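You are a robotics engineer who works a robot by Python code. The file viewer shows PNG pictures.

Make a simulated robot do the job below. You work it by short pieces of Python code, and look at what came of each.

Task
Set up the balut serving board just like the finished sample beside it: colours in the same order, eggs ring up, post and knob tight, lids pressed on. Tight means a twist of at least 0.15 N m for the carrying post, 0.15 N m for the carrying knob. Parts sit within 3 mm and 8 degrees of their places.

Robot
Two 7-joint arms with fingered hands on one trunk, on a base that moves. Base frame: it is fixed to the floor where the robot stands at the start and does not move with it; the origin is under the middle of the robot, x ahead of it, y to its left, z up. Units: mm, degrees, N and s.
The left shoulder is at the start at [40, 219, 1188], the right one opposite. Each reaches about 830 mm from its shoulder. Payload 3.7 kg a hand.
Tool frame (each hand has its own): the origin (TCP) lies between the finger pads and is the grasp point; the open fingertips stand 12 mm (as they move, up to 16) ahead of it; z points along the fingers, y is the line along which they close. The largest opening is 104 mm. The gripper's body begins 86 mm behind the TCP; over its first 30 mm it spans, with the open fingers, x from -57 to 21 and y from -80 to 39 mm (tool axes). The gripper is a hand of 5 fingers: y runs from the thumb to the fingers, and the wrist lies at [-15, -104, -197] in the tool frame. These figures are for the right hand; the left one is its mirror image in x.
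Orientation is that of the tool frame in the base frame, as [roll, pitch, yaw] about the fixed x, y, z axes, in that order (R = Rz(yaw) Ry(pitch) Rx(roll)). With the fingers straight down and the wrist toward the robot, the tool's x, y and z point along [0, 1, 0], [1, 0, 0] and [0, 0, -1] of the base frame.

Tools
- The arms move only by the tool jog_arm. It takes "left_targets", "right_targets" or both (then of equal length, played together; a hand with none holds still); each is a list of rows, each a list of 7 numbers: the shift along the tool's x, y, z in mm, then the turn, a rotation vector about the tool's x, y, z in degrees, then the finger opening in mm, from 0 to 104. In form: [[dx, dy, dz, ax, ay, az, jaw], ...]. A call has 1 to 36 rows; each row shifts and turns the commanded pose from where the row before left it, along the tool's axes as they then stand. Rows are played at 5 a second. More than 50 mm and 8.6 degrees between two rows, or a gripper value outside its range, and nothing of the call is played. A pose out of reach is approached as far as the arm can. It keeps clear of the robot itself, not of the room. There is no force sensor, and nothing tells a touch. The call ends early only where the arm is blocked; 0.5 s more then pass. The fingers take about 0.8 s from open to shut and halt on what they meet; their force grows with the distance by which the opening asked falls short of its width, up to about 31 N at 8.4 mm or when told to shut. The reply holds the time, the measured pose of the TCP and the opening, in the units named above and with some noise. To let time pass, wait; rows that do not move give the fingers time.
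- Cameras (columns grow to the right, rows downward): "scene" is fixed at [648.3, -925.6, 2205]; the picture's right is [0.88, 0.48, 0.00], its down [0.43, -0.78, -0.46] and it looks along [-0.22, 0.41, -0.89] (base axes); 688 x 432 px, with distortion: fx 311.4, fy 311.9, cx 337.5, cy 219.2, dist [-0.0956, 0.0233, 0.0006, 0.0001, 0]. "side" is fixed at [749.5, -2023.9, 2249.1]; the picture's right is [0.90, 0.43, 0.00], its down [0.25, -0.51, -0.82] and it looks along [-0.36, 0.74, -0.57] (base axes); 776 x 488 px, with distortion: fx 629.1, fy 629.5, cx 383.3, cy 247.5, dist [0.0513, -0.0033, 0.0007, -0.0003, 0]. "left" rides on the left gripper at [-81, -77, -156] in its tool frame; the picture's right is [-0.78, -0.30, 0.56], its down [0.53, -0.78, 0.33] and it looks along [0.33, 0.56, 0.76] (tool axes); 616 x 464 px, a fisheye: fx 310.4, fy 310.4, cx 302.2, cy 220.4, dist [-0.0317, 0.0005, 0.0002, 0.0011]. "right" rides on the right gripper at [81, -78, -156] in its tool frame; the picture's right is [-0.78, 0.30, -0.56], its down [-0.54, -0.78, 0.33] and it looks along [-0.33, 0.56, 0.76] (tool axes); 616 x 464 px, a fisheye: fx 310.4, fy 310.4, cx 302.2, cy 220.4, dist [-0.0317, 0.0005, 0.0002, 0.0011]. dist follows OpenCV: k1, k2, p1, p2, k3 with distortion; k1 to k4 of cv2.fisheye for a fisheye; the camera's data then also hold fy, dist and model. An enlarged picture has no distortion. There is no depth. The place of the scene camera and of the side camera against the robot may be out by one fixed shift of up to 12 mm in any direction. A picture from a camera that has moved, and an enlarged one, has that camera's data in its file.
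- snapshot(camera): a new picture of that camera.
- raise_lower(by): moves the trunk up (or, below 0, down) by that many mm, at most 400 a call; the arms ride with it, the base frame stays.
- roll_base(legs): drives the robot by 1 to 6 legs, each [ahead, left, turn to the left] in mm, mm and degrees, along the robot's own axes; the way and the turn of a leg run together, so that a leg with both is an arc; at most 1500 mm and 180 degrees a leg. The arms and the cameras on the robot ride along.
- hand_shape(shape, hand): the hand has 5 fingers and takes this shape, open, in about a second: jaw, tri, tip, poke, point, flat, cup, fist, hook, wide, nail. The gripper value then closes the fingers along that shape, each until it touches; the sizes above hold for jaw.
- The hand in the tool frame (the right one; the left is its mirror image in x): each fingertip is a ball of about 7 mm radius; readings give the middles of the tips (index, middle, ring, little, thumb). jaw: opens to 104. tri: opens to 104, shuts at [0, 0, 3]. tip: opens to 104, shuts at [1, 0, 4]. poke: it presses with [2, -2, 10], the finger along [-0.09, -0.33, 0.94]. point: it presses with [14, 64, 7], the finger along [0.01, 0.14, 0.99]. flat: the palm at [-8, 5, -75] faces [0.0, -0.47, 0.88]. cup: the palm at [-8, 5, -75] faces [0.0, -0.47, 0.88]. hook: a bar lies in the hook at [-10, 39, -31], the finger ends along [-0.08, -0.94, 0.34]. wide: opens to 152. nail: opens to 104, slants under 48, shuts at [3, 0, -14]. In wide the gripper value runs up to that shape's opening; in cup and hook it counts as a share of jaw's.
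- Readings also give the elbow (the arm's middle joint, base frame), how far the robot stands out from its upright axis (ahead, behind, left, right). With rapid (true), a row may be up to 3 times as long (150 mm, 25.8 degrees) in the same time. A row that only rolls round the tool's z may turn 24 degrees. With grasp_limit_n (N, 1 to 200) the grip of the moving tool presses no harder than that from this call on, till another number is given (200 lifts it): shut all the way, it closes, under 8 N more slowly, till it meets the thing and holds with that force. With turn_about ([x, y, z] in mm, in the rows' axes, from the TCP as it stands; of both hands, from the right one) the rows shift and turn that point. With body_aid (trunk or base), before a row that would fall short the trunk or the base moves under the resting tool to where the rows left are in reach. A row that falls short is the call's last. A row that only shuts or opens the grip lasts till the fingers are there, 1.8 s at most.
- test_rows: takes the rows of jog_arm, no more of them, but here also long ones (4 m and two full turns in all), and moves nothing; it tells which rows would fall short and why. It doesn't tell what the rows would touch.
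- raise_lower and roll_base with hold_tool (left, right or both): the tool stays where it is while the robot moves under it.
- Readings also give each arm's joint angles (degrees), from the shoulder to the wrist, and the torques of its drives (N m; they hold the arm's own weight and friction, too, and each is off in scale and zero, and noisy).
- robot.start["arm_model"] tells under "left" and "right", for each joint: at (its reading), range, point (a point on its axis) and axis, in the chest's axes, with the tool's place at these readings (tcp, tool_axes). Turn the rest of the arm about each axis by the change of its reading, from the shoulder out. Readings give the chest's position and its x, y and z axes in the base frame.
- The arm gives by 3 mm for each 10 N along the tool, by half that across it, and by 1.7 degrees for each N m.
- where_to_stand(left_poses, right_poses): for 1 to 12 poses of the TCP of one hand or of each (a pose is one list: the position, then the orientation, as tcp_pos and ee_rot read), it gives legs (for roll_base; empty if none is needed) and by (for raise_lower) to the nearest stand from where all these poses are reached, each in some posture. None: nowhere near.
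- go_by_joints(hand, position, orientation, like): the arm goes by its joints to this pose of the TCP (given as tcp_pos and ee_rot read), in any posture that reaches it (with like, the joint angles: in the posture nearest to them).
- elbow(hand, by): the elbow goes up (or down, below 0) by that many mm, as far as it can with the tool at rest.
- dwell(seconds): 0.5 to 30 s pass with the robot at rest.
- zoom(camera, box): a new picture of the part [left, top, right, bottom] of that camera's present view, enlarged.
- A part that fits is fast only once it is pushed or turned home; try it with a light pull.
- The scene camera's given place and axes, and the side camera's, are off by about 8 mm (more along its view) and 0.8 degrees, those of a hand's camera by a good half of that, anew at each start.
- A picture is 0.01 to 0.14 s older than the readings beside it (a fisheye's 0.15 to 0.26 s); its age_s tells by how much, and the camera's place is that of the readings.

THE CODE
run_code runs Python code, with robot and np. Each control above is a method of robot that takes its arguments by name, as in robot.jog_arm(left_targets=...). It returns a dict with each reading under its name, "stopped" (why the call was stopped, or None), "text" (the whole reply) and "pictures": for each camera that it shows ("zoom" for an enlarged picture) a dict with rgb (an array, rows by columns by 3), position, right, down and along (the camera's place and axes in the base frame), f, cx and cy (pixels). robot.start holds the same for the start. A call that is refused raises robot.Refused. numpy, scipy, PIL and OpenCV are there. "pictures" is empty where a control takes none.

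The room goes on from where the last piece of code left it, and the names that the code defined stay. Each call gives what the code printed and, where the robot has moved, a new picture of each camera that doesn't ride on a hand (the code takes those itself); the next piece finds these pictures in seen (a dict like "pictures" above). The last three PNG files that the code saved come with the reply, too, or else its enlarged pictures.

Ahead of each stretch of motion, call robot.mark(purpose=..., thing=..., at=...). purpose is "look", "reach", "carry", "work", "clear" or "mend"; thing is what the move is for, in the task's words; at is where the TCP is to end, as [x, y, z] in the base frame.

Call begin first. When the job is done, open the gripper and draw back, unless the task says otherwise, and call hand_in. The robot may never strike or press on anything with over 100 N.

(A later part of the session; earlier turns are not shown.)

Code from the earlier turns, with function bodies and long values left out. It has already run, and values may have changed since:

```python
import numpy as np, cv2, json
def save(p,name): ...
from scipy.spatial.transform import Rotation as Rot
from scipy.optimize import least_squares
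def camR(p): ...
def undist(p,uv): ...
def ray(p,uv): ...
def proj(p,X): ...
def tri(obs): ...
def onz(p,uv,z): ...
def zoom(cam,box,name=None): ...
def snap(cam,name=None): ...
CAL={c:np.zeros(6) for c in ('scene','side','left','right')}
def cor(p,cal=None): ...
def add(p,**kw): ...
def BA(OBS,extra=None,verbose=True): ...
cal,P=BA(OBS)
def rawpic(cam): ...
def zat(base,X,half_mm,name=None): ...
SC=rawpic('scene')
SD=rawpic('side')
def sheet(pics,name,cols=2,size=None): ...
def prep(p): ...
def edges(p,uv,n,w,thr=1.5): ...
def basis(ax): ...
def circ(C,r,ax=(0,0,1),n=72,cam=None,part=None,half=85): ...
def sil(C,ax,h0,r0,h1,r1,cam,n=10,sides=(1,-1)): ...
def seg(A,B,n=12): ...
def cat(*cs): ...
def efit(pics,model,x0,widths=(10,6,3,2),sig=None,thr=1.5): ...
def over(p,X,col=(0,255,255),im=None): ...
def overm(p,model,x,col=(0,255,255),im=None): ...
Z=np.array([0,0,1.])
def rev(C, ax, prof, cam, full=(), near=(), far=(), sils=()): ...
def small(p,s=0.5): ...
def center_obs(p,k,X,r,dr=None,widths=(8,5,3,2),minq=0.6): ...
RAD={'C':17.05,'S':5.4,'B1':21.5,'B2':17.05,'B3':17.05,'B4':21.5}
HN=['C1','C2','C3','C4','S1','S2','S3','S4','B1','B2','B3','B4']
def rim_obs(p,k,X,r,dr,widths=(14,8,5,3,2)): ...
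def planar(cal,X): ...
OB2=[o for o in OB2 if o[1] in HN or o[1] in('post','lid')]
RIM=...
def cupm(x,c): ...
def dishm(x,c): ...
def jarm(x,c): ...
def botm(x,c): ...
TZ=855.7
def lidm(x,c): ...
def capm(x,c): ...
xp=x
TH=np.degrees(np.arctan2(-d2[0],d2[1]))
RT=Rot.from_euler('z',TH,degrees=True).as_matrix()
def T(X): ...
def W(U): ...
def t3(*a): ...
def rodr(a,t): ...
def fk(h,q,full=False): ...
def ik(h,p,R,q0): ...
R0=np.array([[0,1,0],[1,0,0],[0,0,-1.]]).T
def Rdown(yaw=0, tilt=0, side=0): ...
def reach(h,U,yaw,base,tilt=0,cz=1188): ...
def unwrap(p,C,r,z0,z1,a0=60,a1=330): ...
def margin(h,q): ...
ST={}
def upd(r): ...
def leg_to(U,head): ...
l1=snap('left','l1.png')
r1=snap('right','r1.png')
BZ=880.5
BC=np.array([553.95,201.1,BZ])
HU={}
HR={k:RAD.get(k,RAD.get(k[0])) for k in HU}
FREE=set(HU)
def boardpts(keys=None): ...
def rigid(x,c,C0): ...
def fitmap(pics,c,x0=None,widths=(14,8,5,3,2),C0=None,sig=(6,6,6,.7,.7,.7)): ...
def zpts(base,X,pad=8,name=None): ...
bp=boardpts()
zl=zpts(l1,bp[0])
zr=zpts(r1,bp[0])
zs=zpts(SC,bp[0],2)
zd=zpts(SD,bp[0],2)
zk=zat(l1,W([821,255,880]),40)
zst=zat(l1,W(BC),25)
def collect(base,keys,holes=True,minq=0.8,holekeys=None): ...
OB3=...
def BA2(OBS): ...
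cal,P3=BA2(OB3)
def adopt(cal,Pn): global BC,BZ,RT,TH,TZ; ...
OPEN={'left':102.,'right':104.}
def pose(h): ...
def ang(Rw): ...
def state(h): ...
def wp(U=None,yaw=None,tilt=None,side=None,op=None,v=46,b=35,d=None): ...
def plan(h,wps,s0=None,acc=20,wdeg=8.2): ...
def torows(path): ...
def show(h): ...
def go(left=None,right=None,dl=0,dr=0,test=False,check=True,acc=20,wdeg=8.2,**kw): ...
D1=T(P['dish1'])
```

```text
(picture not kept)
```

```python
OKTXT=lambda t:'every row is in reach' in t
robot.mark(purpose='reach',thing='pink dish',at=W([D1[0],D1[1],884]).tolist())
go(left=[wp([D1[0],D1[1],985],0,0,0,76),wp(d=[0,0,-70])])
print(ST['left_fingertips'])
l2=snap('left'); zz=zat(l2,P['dish1'],60); print(l2['position'],zz['position'])
zw=zat(SD,W([582,502,930]),110)
sheet([l2,zz,zw],'a.png',cols=3)
```

```text
left U [583.0, 502.2, 916.2] ang [0.02, -0.0, -0.3] open 75.7 q [42, 76, -49, 107, 60, -55, 31]
  off by [0.5, -0.5, 1.2, 0.0, -0.0, -0.3]
[[-9.1, 45.2, 4.0], [9.1, 44.5, 3.6], [25.3, -7.4, -54.6], [35.9, -8.3, -62.4], [-0.2, -45.9, 3.5]]
[ 340.7  564.1 1072.6] [ 340.7  564.1 1072.6]
at 5 s; pictures: scene, side
```

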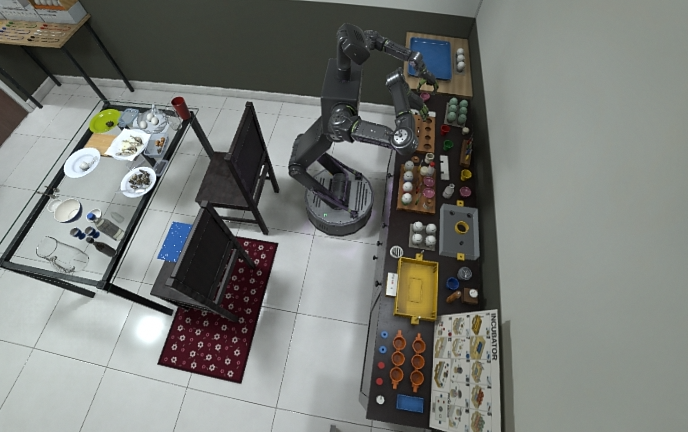

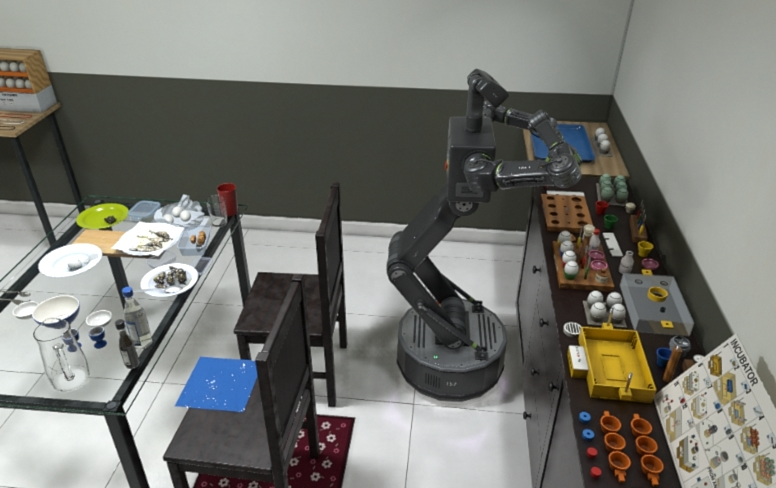

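View /workdir/runs/start0/a.png

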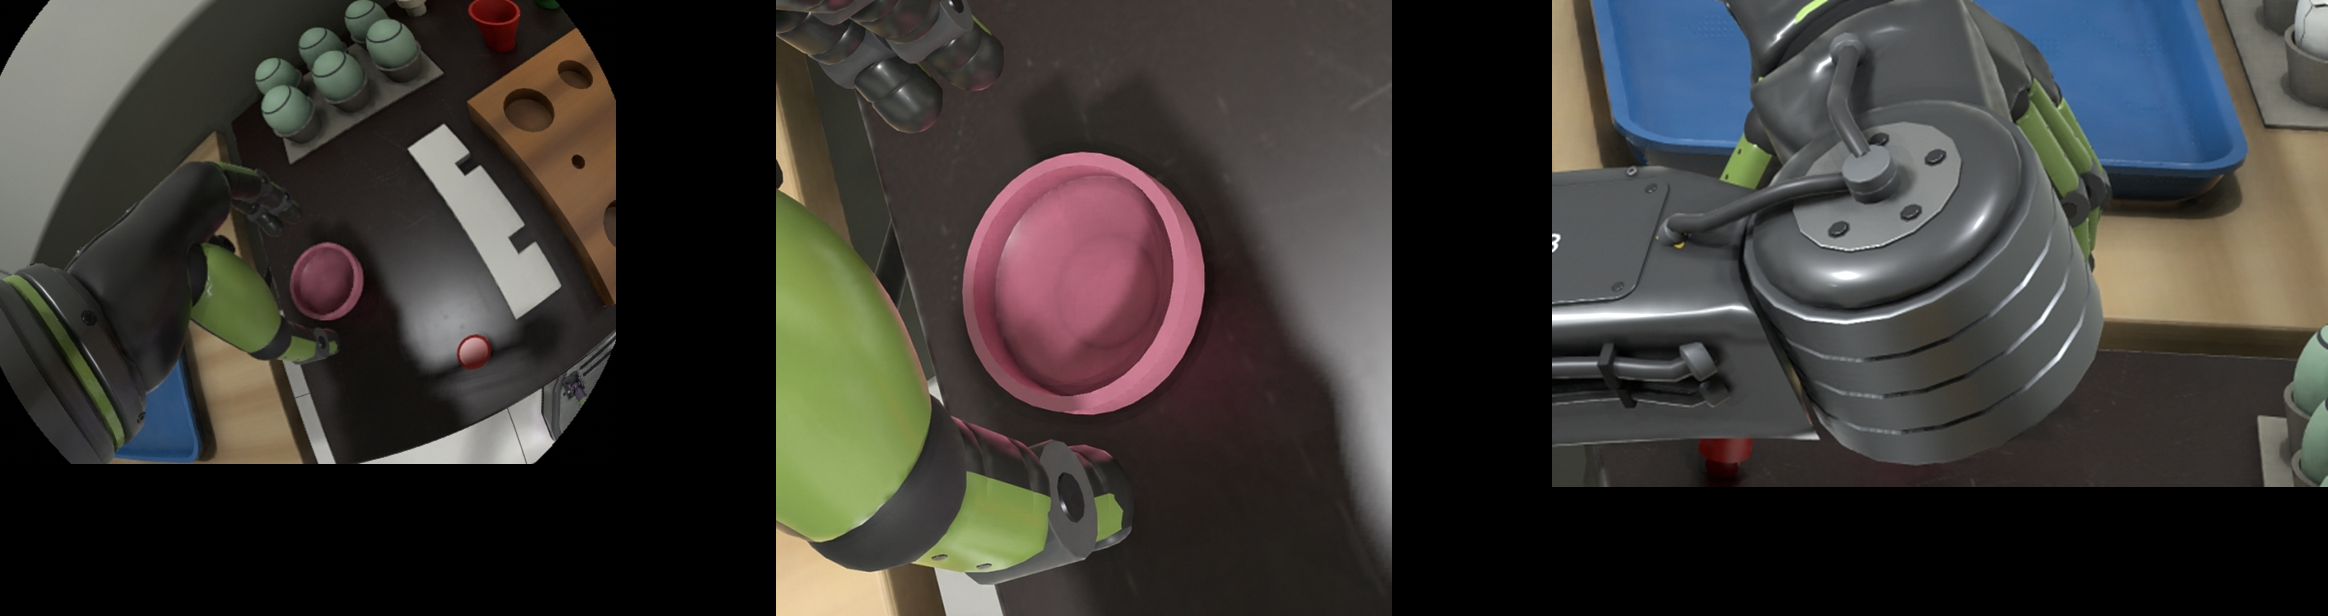

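```python
def sph(C,r,cam,n=40,dirn=None,half=80):
    d=C-cam; L=np.linalg.norm(d); d=d/L; C2=C-d*r*r/L; r2=r*np.sqrt(1-(r/L)**2)
    if dirn is None: return circ(C2,r2,d,n=n)
    return circ(C2,r2,d,n=n,cam=C2+np.array(dirn),part='near',half=half)
def tips(h,rd=None):
    rd=rd or ST; p=np.array(rd[h+'_tcp_pos']); R=Rot.from_euler('xyz',rd[h+'_ee_rot'],degrees=True).as_matrix(); return p+np.array(rd[h+'_fingertips'])@R.T
tp=tips('left'); im=None
for i in (0,1,4): im=over(zz,sph(tp[i],7,cor(zz)['position'])[0],im=im)
PROF={'dish':[(0,27.9),(-8.9,27.9),(-22,16.4),(-32.7,16.4),(0,24.7)]}
def axof(x): return np.array([np.tan(np.radians(x[3])),np.tan(np.radians(x[4])),1.]) if len(x)>3 else Z
def dishM(x,c): return rev(x[:3],axof(x),PROF['dish'],c,full=(0,4),near=(1,))
x,Q=efit([zz],dishM,[*P['dish1']],widths=(14,8,4,2)); print(T(x),Q); im=overm(zz,dishM,x,(255,255,0),im)
x5,Q=efit([zz],dishM,[*x,0,0],widths=(4,2)); print(T(x5[:3]),x5[3:],Q)
RIM['cap']=(11.0,None,())
OB3+=collect(l2,['dish1','red'],holekeys=['B1','B2','S1'])
cal,P3=BA2(OB3); print(T(P3['dish1']),T(P3['B1']))
save({'rgb':im},'a.png')
```

```text
[584.  503.2 887.5] [0.98]
[584.  503.3 887.4] [-0.2 -0. ] [0.98]
left ['B1', 'B2', 'S1', 'dish1']
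scene [0.89, 1.56, -10.88, -0.66, -0.16, 0.53] [3.18, 3.12, 3.83, 0.07, 0.08, 0.11]
side [3.75, -0.32, -6.23, 0.29, 0.0, 0.19] [4.73, 3.24, 5.36, 0.04, 0.09, 0.09]
left [1.05, 1.22, -5.38, 0.04, 0.37, 0.28] [1.83, 1.61, 2.45, 0.08, 0.09, 0.1]
right [-0.01, 1.25, 2.75, -0.08, -0.15, 0.21] [1.87, 1.57, 2.37, 0.1, 0.08, 0.1]
['left', '341.0', '564.0', '1073.0'] [-0.33, -0.4, -0.31, 0.02, 0.04, 0.03]
['left', '352.0', '409.0', '1255.0'] [0.24, -0.03, 0.49, -0.0, 0.02, 0.02]
['left', '359.0', '159.0', '1256.0'] [0.16, 0.36, -0.12, -0.05, -0.04, -0.08]
['right', '278.0', '11.0', '1303.0'] [-0.28, -0.22, -0.29, -0.03, 0.02, 0.02]
['right', '330.0', '240.0', '1302.0'] [0.18, 0.29, 0.26, 0.05, -0.01, -0.02]
rms 0.3695335949577861
[583.8 502.5 886.8] [609.  299.8 879. ]
at 5 s; pictures: a.png
```

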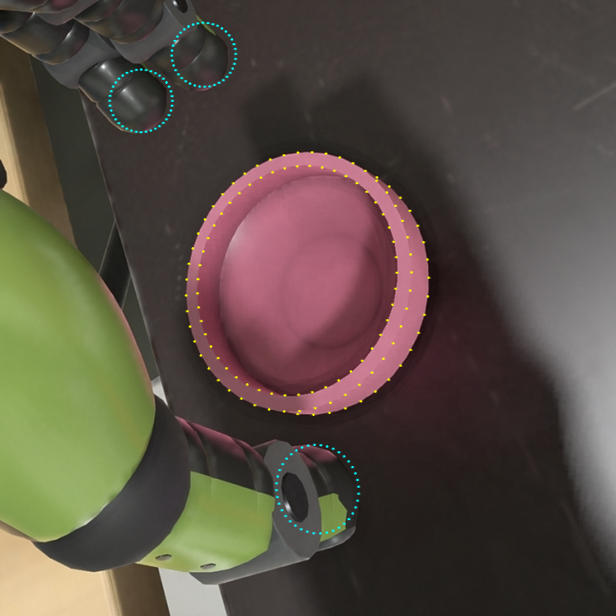

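```python
adopt(cal,P3); D1=T(P['dish1'])
def grip(h,op=0,lim=8,n=1):
    r=upd(robot.jog_arm(**{h+'_targets':[[0,0,0,0,0,0,op]]*n},grasp_limit_n=lim)); OPEN[h]=op; show(h); print('  tips',ST[h+'_fingertips'][0],ST[h+'_fingertips'][1],ST[h+'_fingertips'][4]); return r
go(left=[wp([D1[0],D1[1],886.0],0,0,0,68,v=20)])
l3=snap('left'); za=zat(l3,P['dish1'],50); xa,Q=efit([za],dishM,[*P['dish1'],0,0],widths=(10,6,4,2)); print(T(xa[:3]),xa[3:],Q)
grip('left',0,8)
l3=snap('left'); zb=zat(l3,P['dish1'],50); xb_,Q=efit([zb],dishM,xa,widths=(10,6,4,2)); print(T(xb_[:3]),xb_[3:],Q)
sheet([overm(za,dishM,xa),overm(zb,dishM,xb_)],'a.png')
```

```text
board [552.64, 202.23, 878.98] 18.87
left U [579.6, 503.8, 886.3] ang [0.03, -0.1, 0.1] open 68.0 q [39, 75, -50, 106, 56, -52, 33]
  off by [-3.2, 0.1, 0.3, 0.0, -0.1, 0.1]
[580.9 503.2 887.2] [-0.1 -0.3] [0.87]
left U [579.8, 504.0, 886.4] ang [0.03, -0.1, 0.1] open 47.8 q [39, 75, -50, 106, 57, -52, 33]
  tips [-9.6, 30.0, 3.6] [8.8, 31.4, 4.2] [-0.4, -34.1, 2.6]
[582.4 505.  884.5] [-0.6 -1.6] [0.36]
at 8 s; pictures: scene, side, a.png
```

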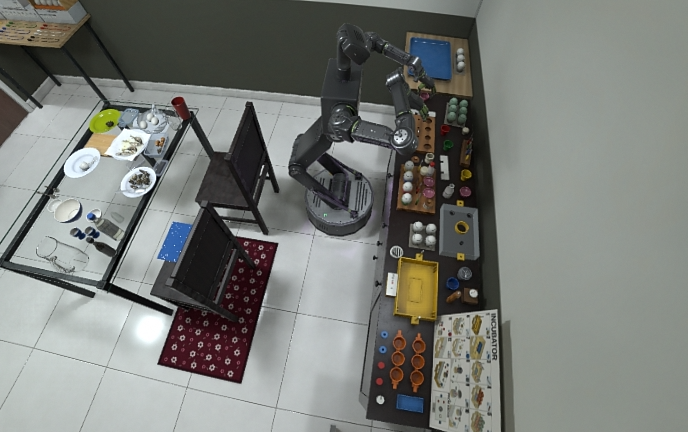

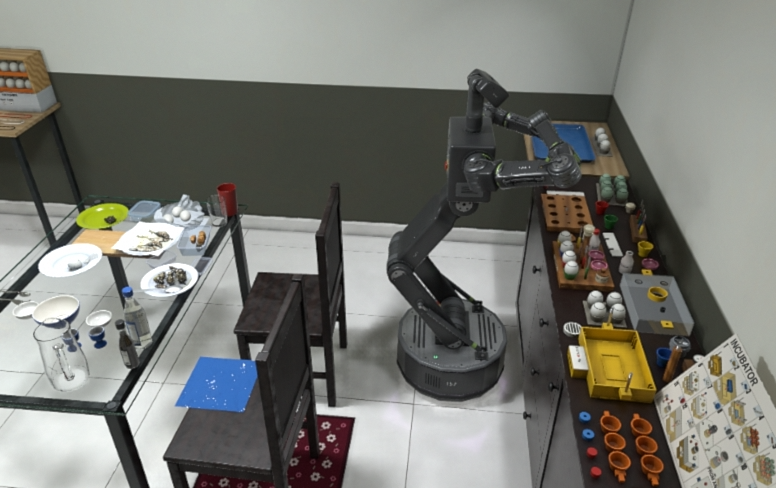

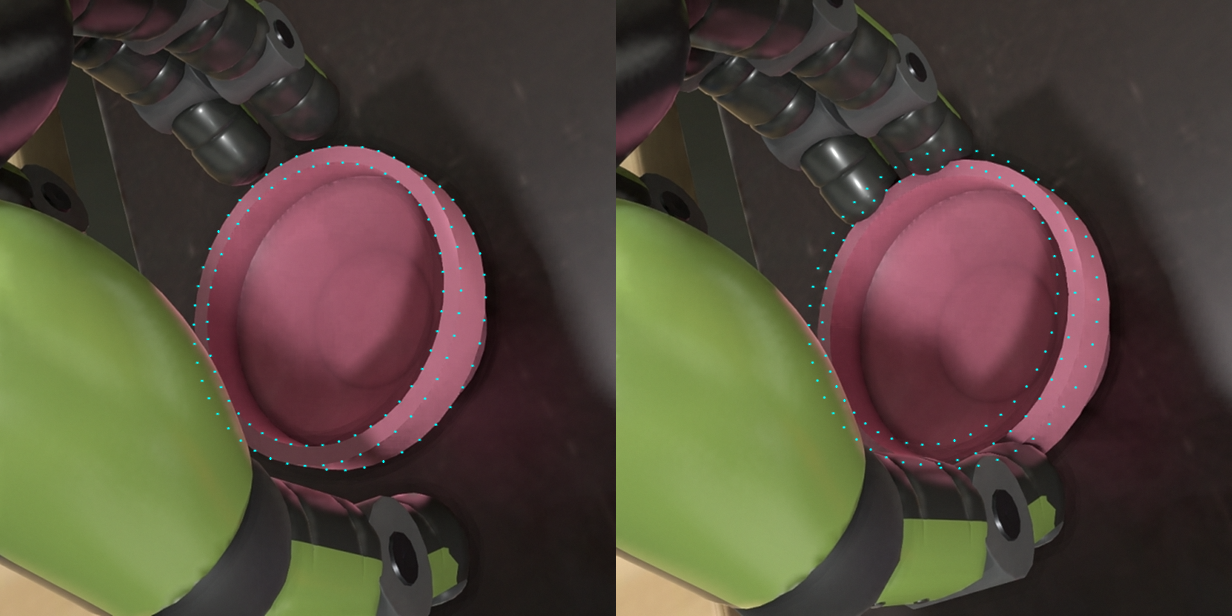

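```python
def score(p,model,x,tol=1.2):
    q=cor(p); prep(p); q['_f']=p['_f']; X,Tn=model(x,q['position']); uv=proj(q,X); t=proj(q,X+0.05*Tn)-uv; t/=np.linalg.norm(t,axis=1)[:,None]+1e-12; n=np.c_[t[:,1],-t[:,0]]
    e,ok=edges(q,uv,n,2,1.5); r=((uv-e)*n).sum(1); return float((ok*np.exp(-0.5*(r/0.8)**2)).mean())
rng=np.random.default_rng(0)
def mfit(pics,model,x0,spread,n=14,widths=(10,6,3,2),sig=None,good=0.8):
    best=None; x0=np.array(x0,float)
    for i in range(n):
        s=x0+(rng.normal(size=len(x0))*spread if i else 0)
        if best is not None and i>n//2: s=best[1]+rng.normal(size=len(x0))*np.array(spread)*0.4
        x,Q=efit(pics,model,s,widths=widths,sig=sig if sig is not None else np.array(spread)*5+1e-6); sc=np.mean([score(p,model,x) for p in pics])
        if best is None or sc>best[0]: best=(sc,x,Q)
        if sc>good: break
    return best[1],round(best[0],2),best[2]
import time; t0=time.time()
x,sc,Q=mfit([zb],dishM,xa+[-2,-1,0,0,0],[2,2,1.5,3,3],n=20); print(T(x[:3]),x[3:],sc,Q,time.time()-t0)
print(T(cor(za)['position']),T(cor(zb)['position']),ST['chest position'],ST['robot x, y, heading'])
save({'rgb':overm(zb,dishM,x)},'a.png')
```

```text
[578.7 503.5 885.7] [-0.3 -0.2] 0.69 [0.76] 5.2361366748809814
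[ 498.4  419.6 1044.4] [ 498.6  419.7 1044.4] [76.5, 130.9, 1186.5] [74.7, 124.5, 21.4]
at 8 s; pictures: a.png
```

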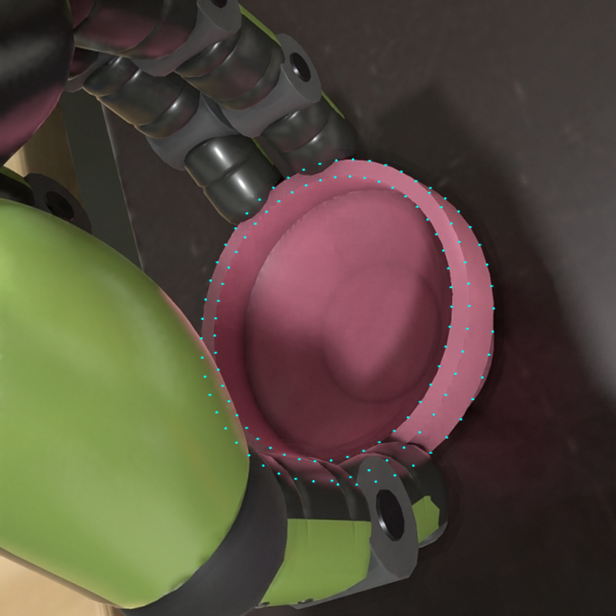

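```python
def cor(p,cal=None):
    cal=CAL if cal is None else cal
    d=cal[p['cam']]; R=camR(p); R2=R@Rot.from_rotvec(np.radians(d[3:])).as_matrix(); pos=np.array(p['position'])+R@d[:3]
    if 'fix' in p:
        x,C0=p['fix']; Rm=Rot.from_rotvec(np.radians(x[3:6])).as_matrix(); pos=Rm.T@(pos-C0-x[:3])+C0; R2=Rm.T@R2
    q=dict(p); q['position']=pos; q['right'],q['down'],q['along']=R2.T; return q
def inview(base,X,m=4):
    uv=proj(cor(base),X); Hh,Ww=base['rgb'].shape[:2]; ok=(uv[:,0]>m)&(uv[:,0]<Ww-m)&(uv[:,1]>m)&(uv[:,1]<Hh-m)
    if base['cam'] in('left','right'): ok&=np.hypot(uv[:,0]-302,uv[:,1]-220)<285
    return ok
EXTRA={}   # further fixed circles: name -> (world centre, radius)
def refpts(keys): return cat(*[circ(W(HU[k]),HR[k],n=24 if k[0]=='S' else 48) if k in HU else circ(EXTRA[k][0],EXTRA[k][1],n=48) for k in keys])
def refc(k): return W(HU[k]) if k in HU else EXTRA[k][0]
def resect(cam,near,dmax=150,skip=(),verbose=True):
    base=snap(cam) if cam in('left','right') else dict(SC if cam=='scene' else SD)
    near=W(near); keys=[k for k in sorted(FREE)+sorted(EXTRA) if k not in skip and np.linalg.norm(refc(k)[:2]-near[:2])<dmax and inview(base,refc(k)[None],10)[0]]
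    c=refpts(keys); z=zpts(base,c[0][inview(base,c[0])],3); s=z['f']/np.linalg.norm(near-z['position'])
    m=lambda x,cm:rigid(x,c,near); sg=(3,3,3,.3,.3,.3) if cam in('left','right') else (1,1,1,.05,.05,.05)
    x,sc,Q=mfit([z],m,np.zeros(6),[1.5,1.5,1.5,.05,.05,.05],n=6,widths=(max(4,3*s),max(3,1.5*s),3,2),sig=sg,good=0.6)
    good=[k for k in keys if score(z,lambda y,cm:rigid(y,refpts([k]),near),x)>0.3]
    if len(good)>=2:
        c=refpts(good); zs=[z]
        if cam in('left','right'):
            for k in sorted(good,key=lambda k:np.linalg.norm(refc(k)-near))[:5]:
                zs.append(zpts(base,rigid(x,refpts([k]),near)[0],4))
        x,Q=efit(zs,lambda y,cm:rigid(y,c,near),x,widths=(3,2),sig=sg)
    if verbose: print(' ',cam,'fix',np.round(x,2).tolist(),good)
    base['fix']=(x,near); z['fix']=base['fix']; base['z']=z; base['good']=good; return base
def zfix(base,X,half):
    z=zat(base,X,half)
    if 'fix' in base: z['fix']=base['fix']
    return z
B2=HU['B2']; off=state('left')[:3]-np.array([579.2,504.0,887.0])
robot.mark(purpose='carry',thing='pink dish',at=W([B2[0],B2[1],901]).tolist())
tgt=np.array([B2[0],B2[1],BZ+5+32.7])+off
go(left=[wp(d=[0,0,62],v=30,b=25),wp([tgt[0],tgt[1],948],b=22),wp(tgt,v=20)])
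print(ST['left_fingertips'])
bl=resect('left',B2); br=resect('right',B2)
X0=W(tgt-off); pl=zfix(bl,X0-[0,0,15],50); pr=zfix(br,X0-[0,0,15],50)
sheet([overm(pl,dishM,X0),overm(pr,dishM,X0),over(bl['z'],bp[0]*0+boardpts()[0]),over(br['z'],boardpts()[0])],'a.png')
```

```text
left U [609.6, 233.6, 914.6] ang [0.03, -0.2, 0.2] open 48.0 q [55, 35, -61, 112, 33, -88, 60]
  off by [0.6, -1.5, -1.5, 0.0, -0.1, 0.1]
[[-9.6, 30.0, 3.6], [9.6, 30.1, 3.5], [25.4, -5.4, -65.5], [37.8, -6.2, -70.1], [-0.4, -34.1, 2.6]]
  left fix [1.9, -0.26, -2.07, -0.13, -0.16, -0.06] ['B2', 'B3', 'B4', 'C1', 'C2', 'C3', 'S1', 'S2', 'S3', 'S4']
  right fix [-0.1, 0.23, -0.87, -0.07, 0.03, 0.01] ['B1', 'B2', 'B3', 'B4', 'C1', 'C2', 'C3', 'S1', 'S2', 'S3', 'S4']
at 11 s; pictures: scene, side, a.png
```

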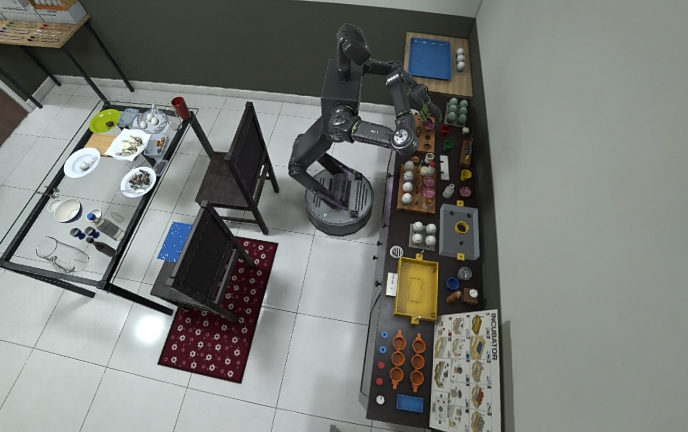

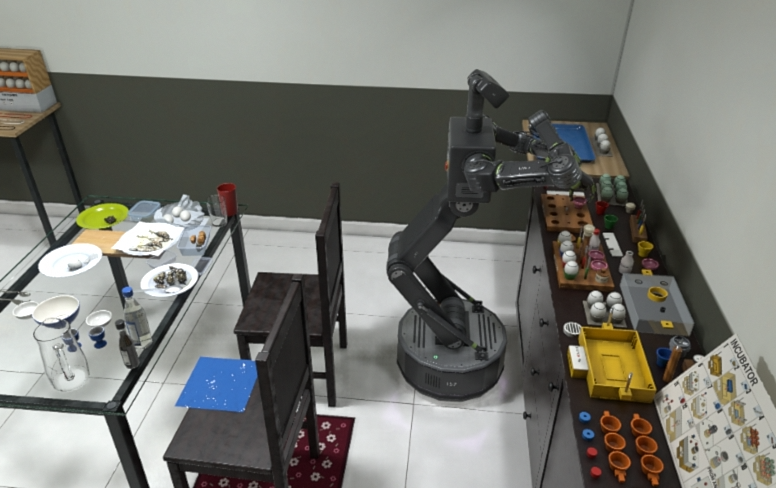

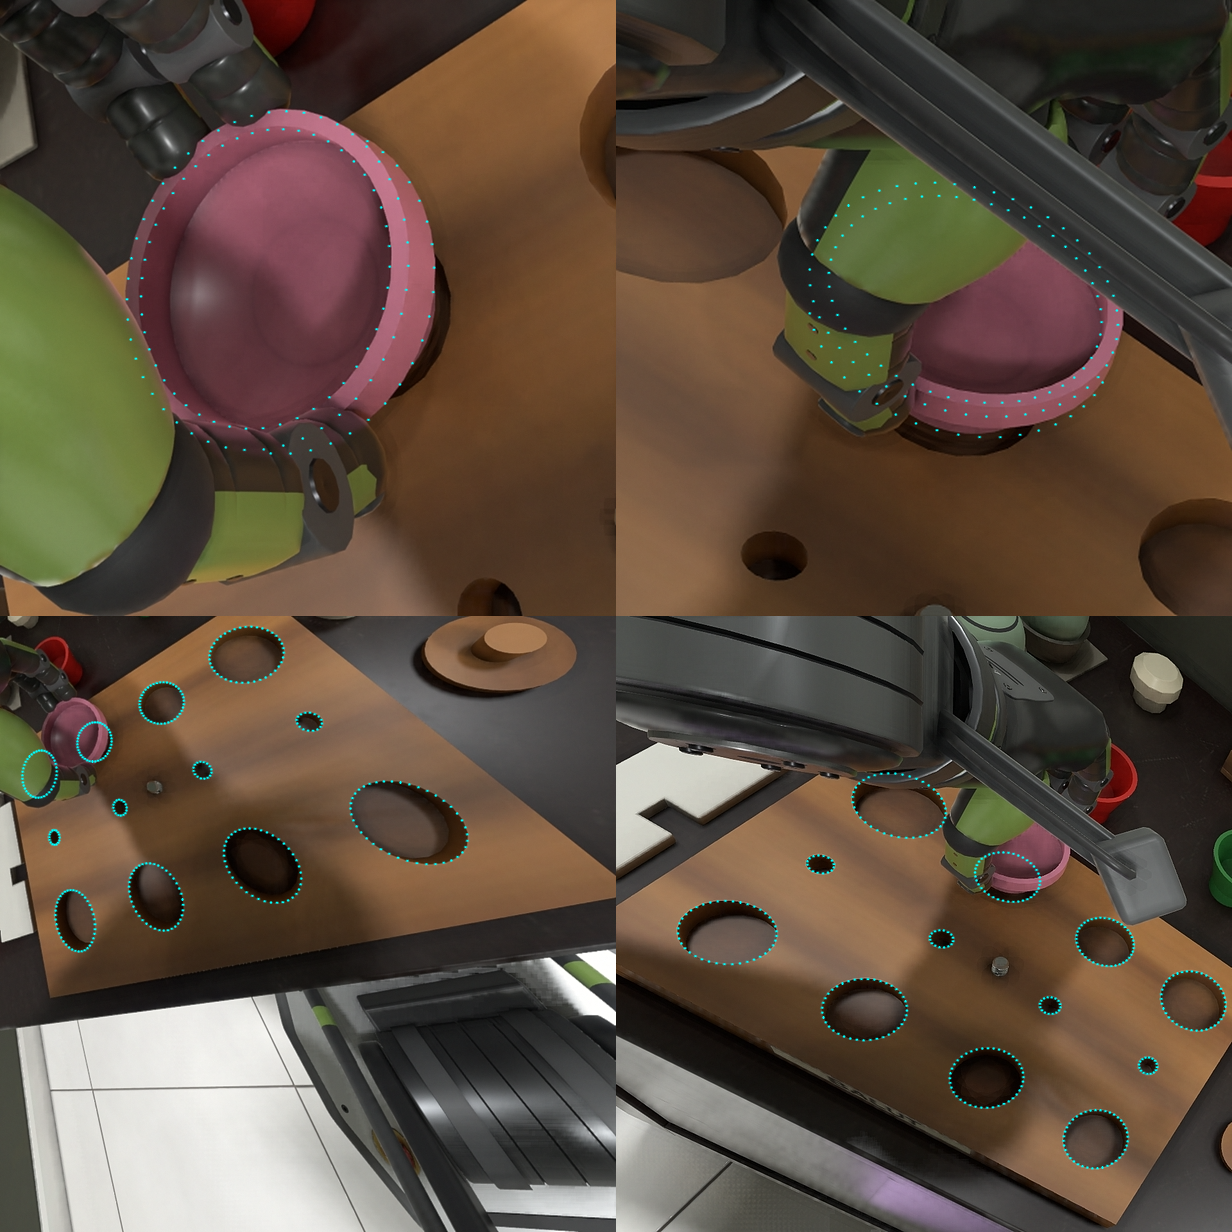

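```python
def foot(x,Hh): return T(np.array(x[:3])-axof(x)/np.linalg.norm(axof(x))*Hh)
x0=np.r_[X0+W([1,0,1]),0,0]
for ps in([pl],[pl,pr]):
    x,sc,Q=mfit(ps,dishM,x0,[1.2,1.2,1.2,1,1],n=12); print([p['cam'] for p in ps],np.round(T(x[:3])-B2,2).tolist(),np.round(x[3:],2).tolist(),'foot',np.round(foot(x,32.7)-B2,2).tolist(),sc,Q)
bd=resect('side',B2); bs=resect('scene',B2)
pd=zfix(bd,X0-[0,0,15],50); ps_=zfix(bs,X0-[0,0,15],50)
def dishM2(x,c): return rev(x[:3],axof(x),PROF['dish'],c,full=(0,4),near=(1,(3,80)),sils=((2,3),))
sheet([overm(pl,dishM,x),overm(pr,dishM,x),overm(pd,dishM2,x),overm(ps_,dishM2,x)],'a.png')
```

```text
['left'] [-0.67, -0.84, 39.48] [-0.18, -0.04] foot [-0.56, -0.85, 6.78] 0.67 [0.74]
['left', 'right'] [-0.55, -0.73, 39.24] [-0.37, -0.1] foot [-0.33, -0.75, 6.54] 0.42 [0.72, 0.22]
  side fix [0.13, 0.04, -0.14, -0.04, -0.03, 0.02] ['B2', 'B3', 'B4', 'C1', 'C2', 'C3', 'S1', 'S2', 'S3', 'S4']
  scene fix [0.07, -0.48, 0.32, -0.04, 0.11, 0.02] ['B1', 'B2', 'B3', 'B4', 'S1', 'S2', 'S3', 'S4']
at 11 s; pictures: a.png
```

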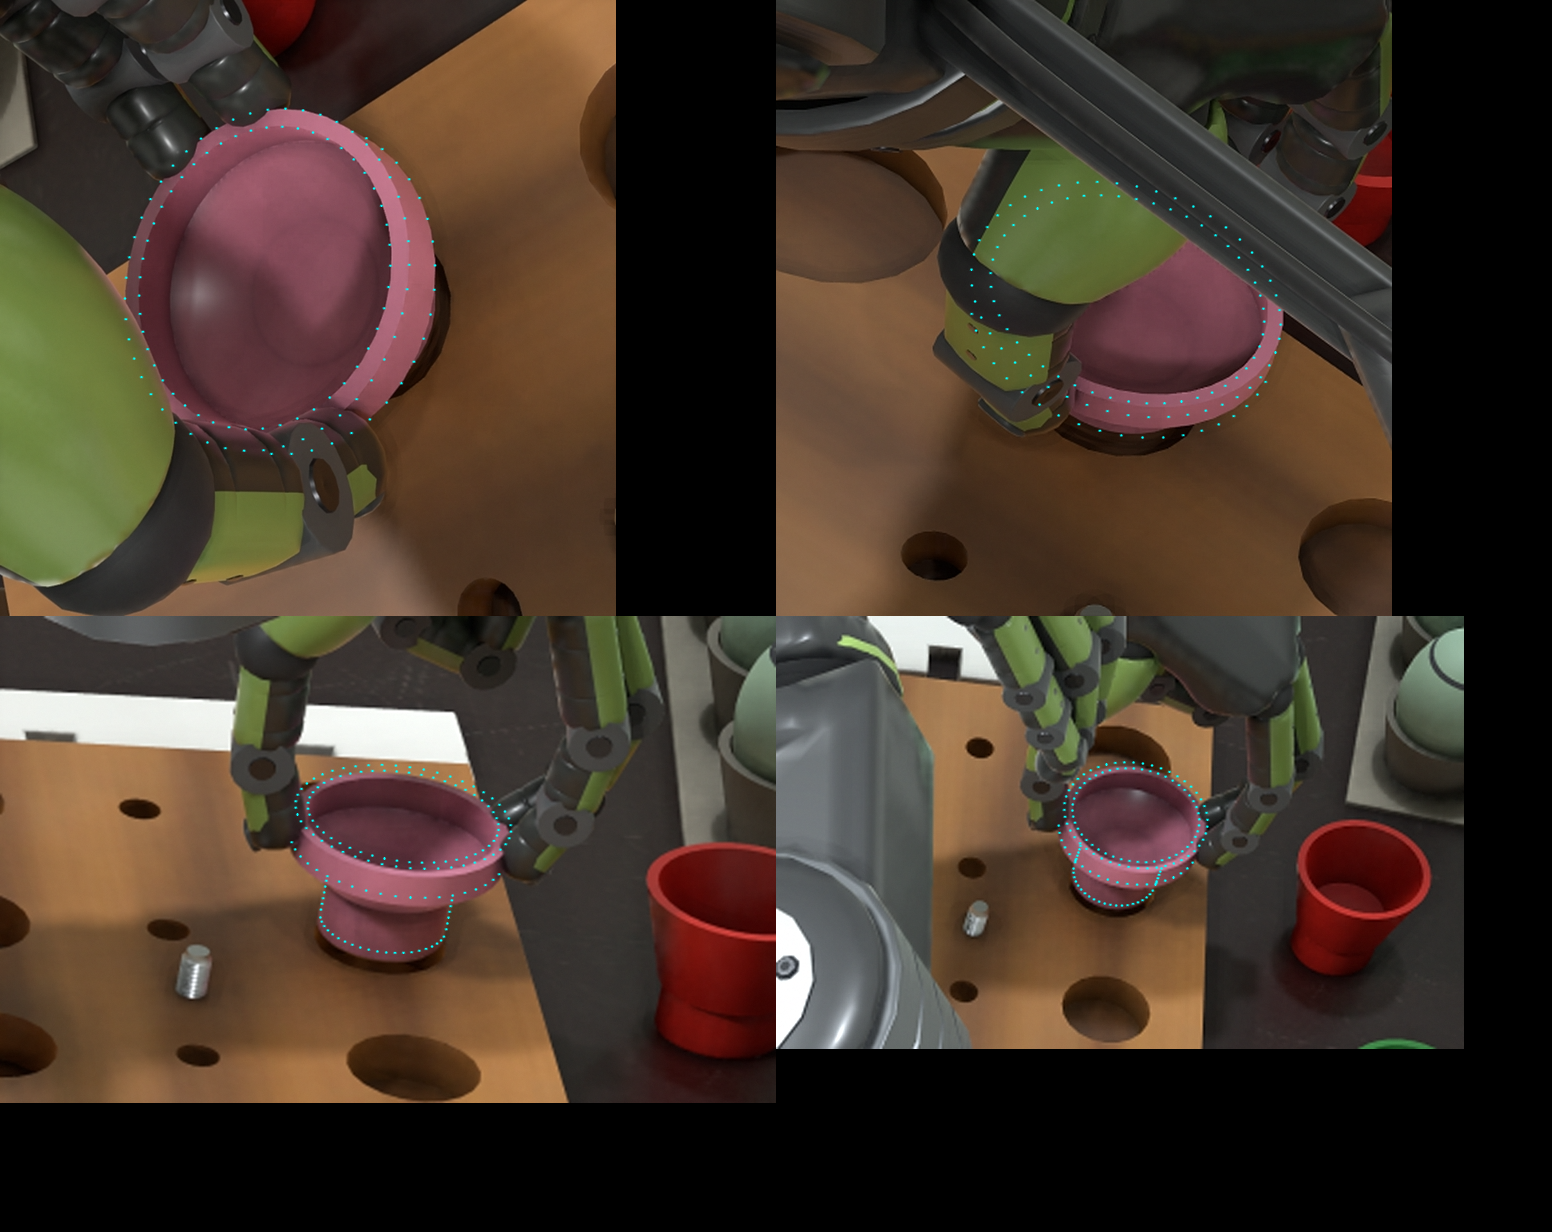

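```python
print([(p['cam'],p['age_s'],p['read'].get('time_s'),p['read'].get('left_tcp_pos')) for p in (bl,pl,br,pr,pd,ps_)])
bl=resect('left',B2); br=resect('right',B2); pl2=zfix(bl,X0-[0,0,15],50); pr2=zfix(br,X0-[0,0,15],50)
print([(p['cam'],p['age_s'],p['read'].get('time_s'),p['position']) for p in (pl,pl2,pr,pr2)])
for ps,m in(([pl2],dishM),([pl2,pr2],dishM),([pd,ps_],dishM2),([pl2,pr2,pd,ps_],dishM2)):
    x,sc,Q=mfit(ps,m,np.r_[W(B2+[0,0,37]),0,0],[1.2,1.2,1.2,1,1],n=10); print([p['cam'] for p in ps],np.round(T(x[:3])-B2,2).tolist(),np.round(x[3:],2).tolist(),'foot',np.round(foot(x,32.7)-B2,2).tolist(),sc,Q)
sheet([overm(pl2,dishM,x),overm(pr2,dishM,x),overm(pd,dishM2,x),overm(ps_,dishM2,x)],'a.png')
```

```text
[('left', 0.18, None, None), ('left', 0.18, None, None), ('right', 0.246, None, None), ('right', 0.246, None, None), ('side', 0.105, None, None), ('scene', 0.089, None, None)]
  left fix [1.9, -0.25, -2.06, -0.12, -0.17, -0.06] ['B2', 'B3', 'B4', 'C1', 'C2', 'C3', 'S1', 'S2', 'S3', 'S4']
  right fix [-0.11, 0.23, -0.85, -0.06, 0.03, 0.01] ['B1', 'B2', 'B3', 'B4', 'C1', 'C2', 'C3', 'S1', 'S2', 'S3', 'S4']
[('left', 0.18, None, array([ 456.4,  317. , 1071.4])), ('left', 0.18, None, array([ 456.4,  317. , 1071.4])), ('right', 0.246, None, array([ 330.2,  239.7, 1301.4])), ('right', 0.246, None, array([ 330.2,  239.7, 1301.4]))]
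['left'] [-0.6, -0.8, 39.39] [-0.05, -0.09] foot [-0.55, -0.76, 6.69] 0.67 [0.77]
['left', 'right'] [-0.58, -0.77, 39.3] [-0.31, -0.08] foot [-0.39, -0.78, 6.6] 0.43 [0.76, 0.21]
['side', 'scene'] [-0.34, -0.2, 36.44] [0.29, -0.1] foot [-0.48, -0.09, 3.74] 0.79 [0.81, 0.85]
['left', 'right', 'side', 'scene'] [-0.34, -0.22, 36.45] [0.34, -0.06] foot [-0.51, -0.13, 3.75] 0.52 [0.26, 0.26, 0.81, 0.85]
at 11 s; pictures: a.png
```

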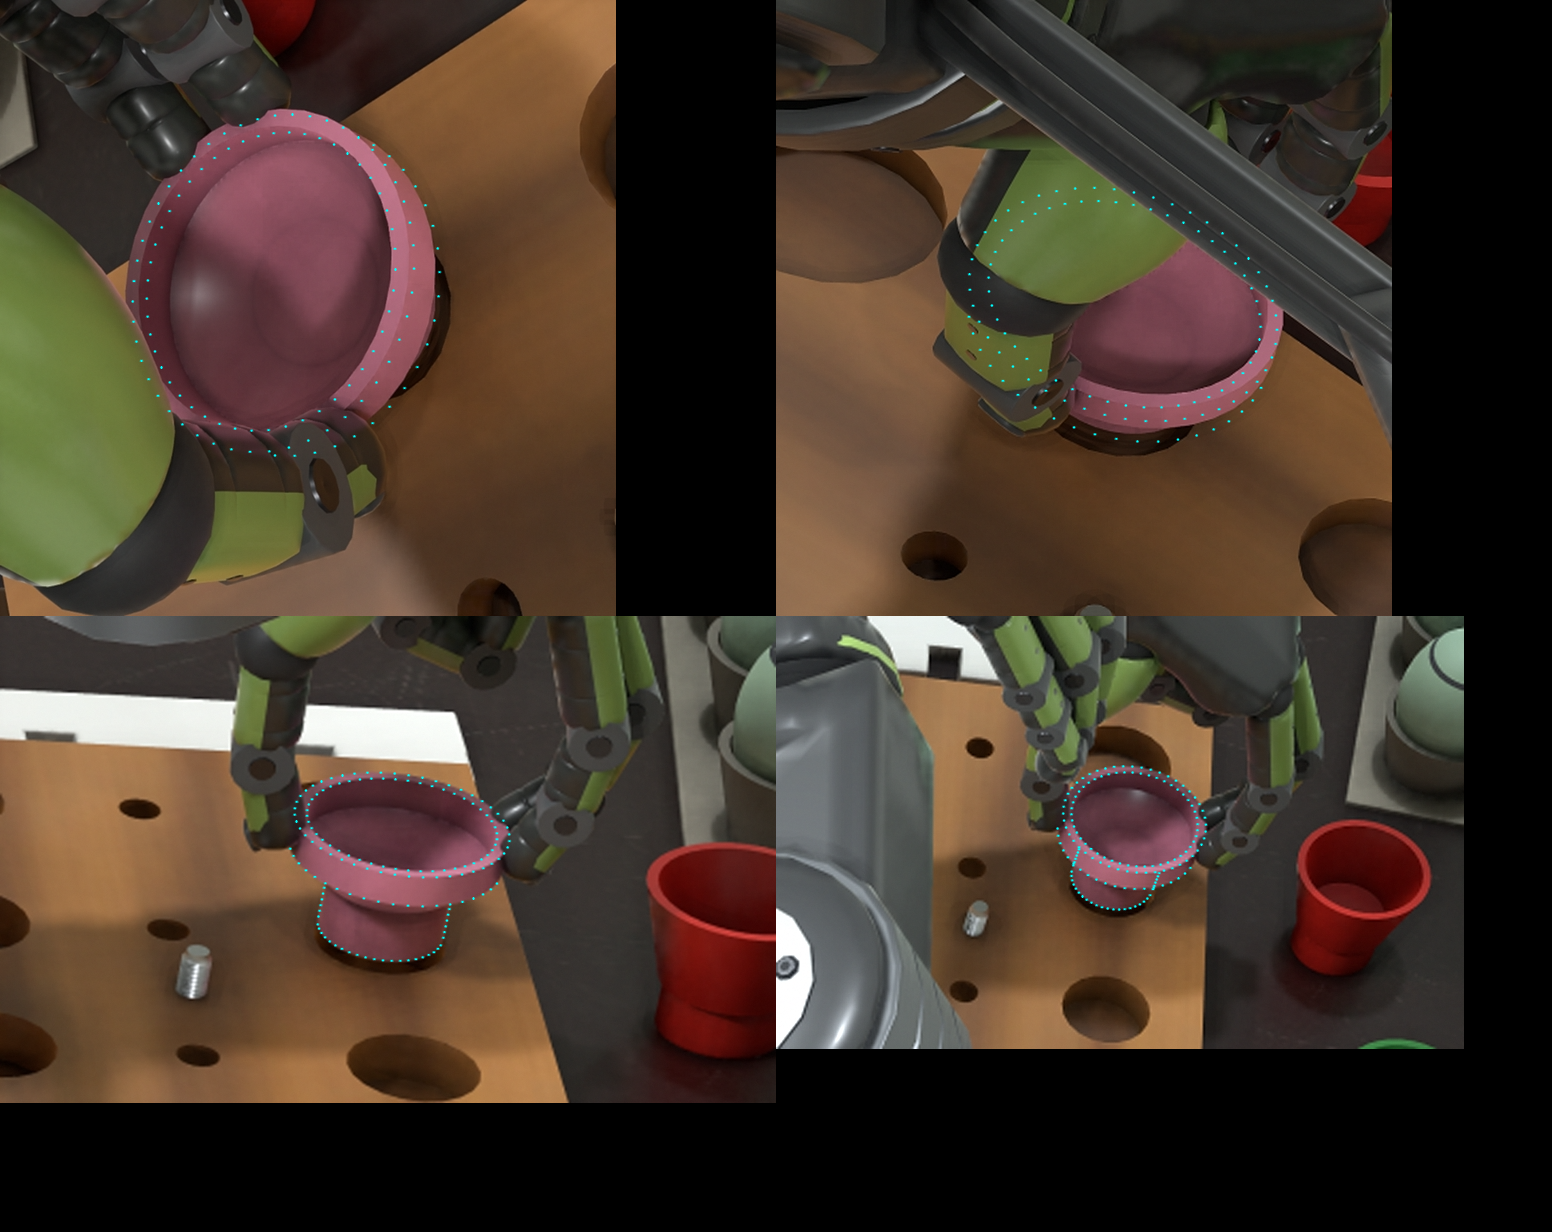

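```python
r=upd(robot.dwell(seconds=0.5)); show('left')
def views(cams,near,Xc,half,**kw):
    out=[]
    for c in cams:
        b=resect(c,near,**kw); out.append(zfix(b,Xc,half))
    return out
def rep(x,ref,Hh,tag=''): print(tag,'top',np.round(T(x[:3])-ref,2).tolist(),'tilt',np.round(T([x[3],x[4],0])[:2],2).tolist(),'foot',np.round(foot(x,Hh)-ref,2).tolist())
vs=views(['left','right','side','scene'],B2,X0-[0,0,15],50)
for ps,m in((vs[:1],dishM),(vs[:2],dishM),(vs[2:],dishM2),(vs,dishM2)):
    x,sc,Q=mfit(ps,m,np.r_[W(B2+[0,0,36]),0,0],[1.2,1.2,1.2,1,1],n=8); rep(x,B2,32.7,str([p['cam'] for p in ps])+str(Q))
sheet([small(overm(p,dishM2,x),0.7) for p in vs],'a.png')
```

```text
left U [609.6, 233.6, 914.8] ang [0.03, -0.1, 0.2] open 48.0 q [55, 35, -61, 112, 33, -88, 60]
  left fix [2.4, -0.01, 0.17, -0.16, -0.07, -0.06] ['B2', 'B3', 'B4', 'C1', 'C2', 'C3', 'S1', 'S2', 'S3', 'S4']
  right fix [0.23, 1.02, 0.24, 0.03, 0.17, -0.03] ['B1', 'B2', 'B3', 'B4', 'C1', 'C2', 'C3', 'S1', 'S2', 'S3', 'S4']
  side fix [0.07, 0.36, -0.32, -0.03, -0.02, 0.03] ['B1', 'B2', 'B3', 'B4', 'C1', 'C2', 'C3', 'S1', 'S2', 'S3', 'S4']
  scene fix [0.06, -0.36, 0.2, -0.03, 0.11, 0.02] ['B1', 'B2', 'B3', 'B4', 'S1', 'S2', 'S3']
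['left'][0.76] top [-1.22, -0.85, 37.29] tilt [-0.05, -0.26] foot [-1.19, -0.7, 4.59]
['left', 'right'][0.73, 0.5] top [-1.05, -0.75, 37.01] tilt [-0.01, -0.55] foot [-1.04, -0.44, 4.32]
['side', 'scene'][0.8, 0.87] top [-0.57, -0.36, 36.5] tilt [0.14, -0.15] foot [-0.65, -0.27, 3.8]
['left', 'right', 'side', 'scene'][0.51, 0.44, 0.79, 0.86] top [-0.77, -0.68, 36.7] tilt [0.03, -0.16] foot [-0.78, -0.59, 4.0]
at 12 s; pictures: scene, side, a.png
```

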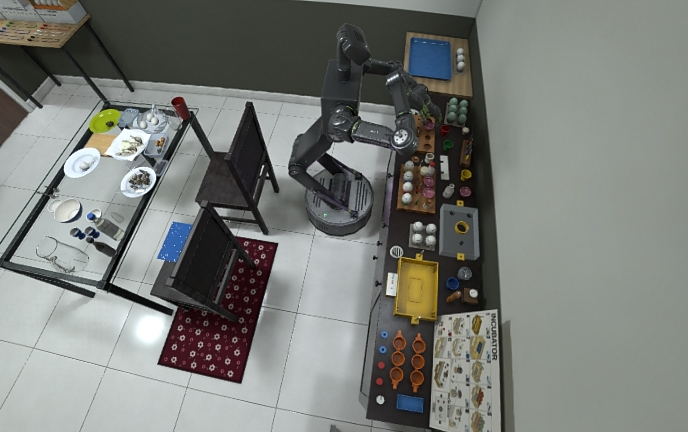

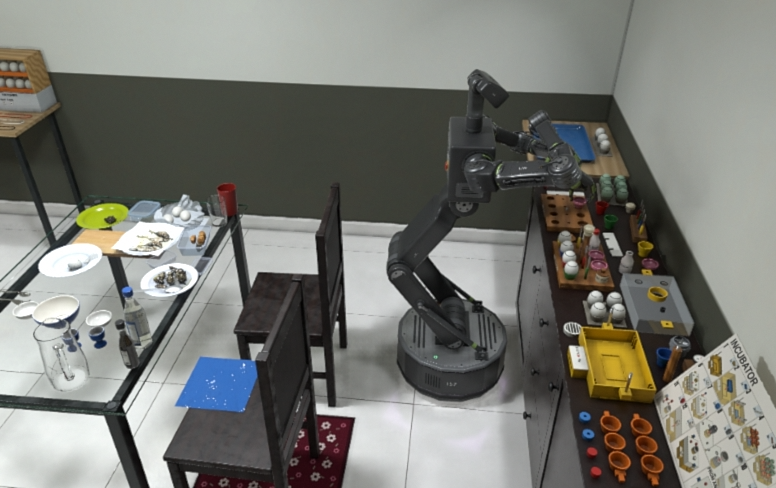

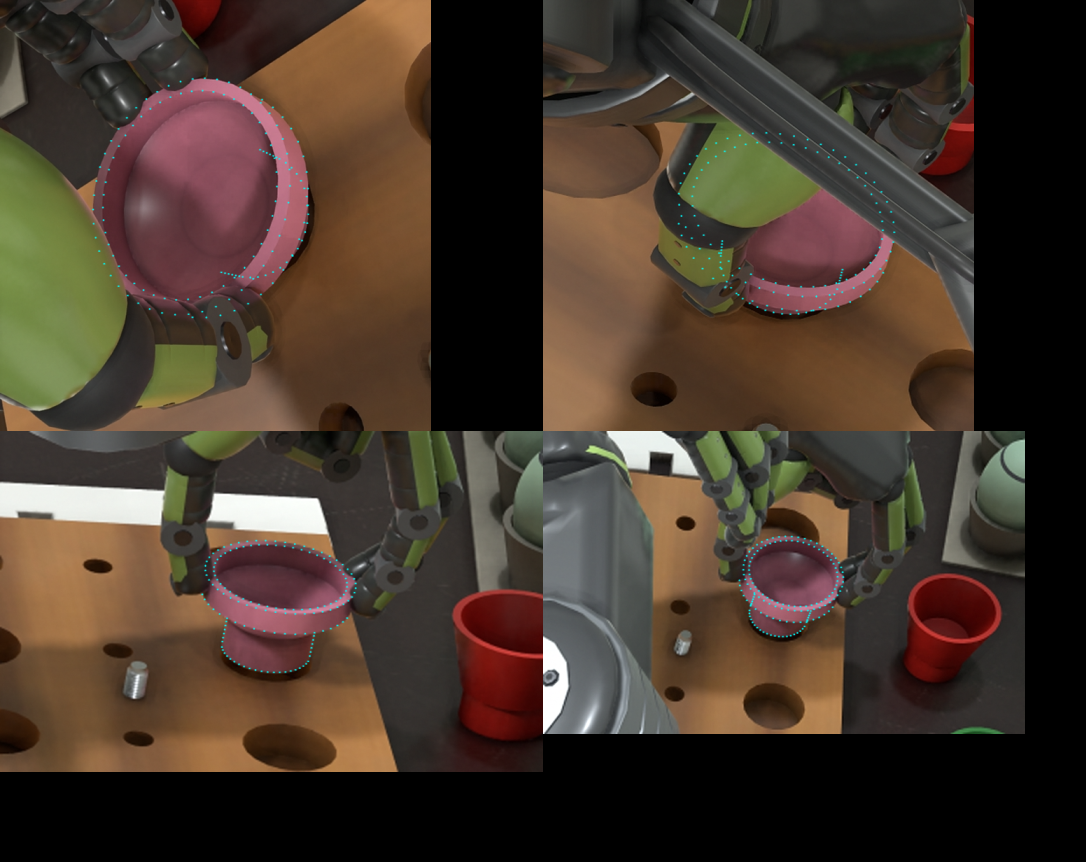

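```python
def dishR(y,c): return rev(y[:3],axof(y),[(0,y[5]),(-y[6],y[5]),(-22,y[7]),(-y[8],y[7]),(0,y[9])],c,full=(0,4),near=(1,(3,80)),sils=((2,3),))
y,Q=efit(vs,dishR,np.r_[x,27.9,8.9,16.4,32.7,24.7],widths=(3,2,2)); print(np.round(y[5:],2),Q); rep(y[:5],B2,y[8])
def nudge(h,ds,rot=None,op=None,still=1,**kw):
    # small shifts (sideboard frame), one per row; rot: [yaw,tilt,side] change spread over the first rows
    s=state(h); path=[s]
    for i,d in enumerate(ds):
        s=s.copy(); s[:3]+=d
        if rot is not None and i==0: s[3:6]+=rot
        if op is not None: s[6]=op
        path.append(s)
    path+= [s]*still
    r=upd(robot.jog_arm(**{h+'_targets':torows(np.array(path))},**kw)); OPEN[h]=s[6]; show(h); return r
nudge('left',[[0.7,0.45,-1.5],[0,0,-1.5],[0,0,-2],[0,0,-2]],still=2)
vs=views(['left','side','scene'],B2,X0-[0,0,20],50,verbose=False)
x,sc,Q=mfit(vs,dishM2,np.r_[W(B2+[0,0,30]),0,0],[1.2,1.2,1.2,1,1],n=6); rep(x,B2,32.7,str(Q))
sheet([small(overm(p,dishM2,x),0.7) for p in vs],'a.png',cols=3)
```

```text
[27.9  9.  16.5 32.8 24.9] [0.64, 0.47, 0.85, 0.85]
 top [-0.78, -0.61, 36.65] tilt [-0.06, -0.11] foot [-0.75, -0.54, 3.86]
left U [610.3, 236.5, 908.1] ang [0.03, -0.1, 0.2] open 48.0 q [54, 35, -62, 112, 32, -87, 60]
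[0.63, 0.83, 0.73] top [0.64, 0.86, 29.53] tilt [0.15, -0.06] foot [0.55, 0.9, -3.17]
at 14 s; pictures: scene, side, a.png
```

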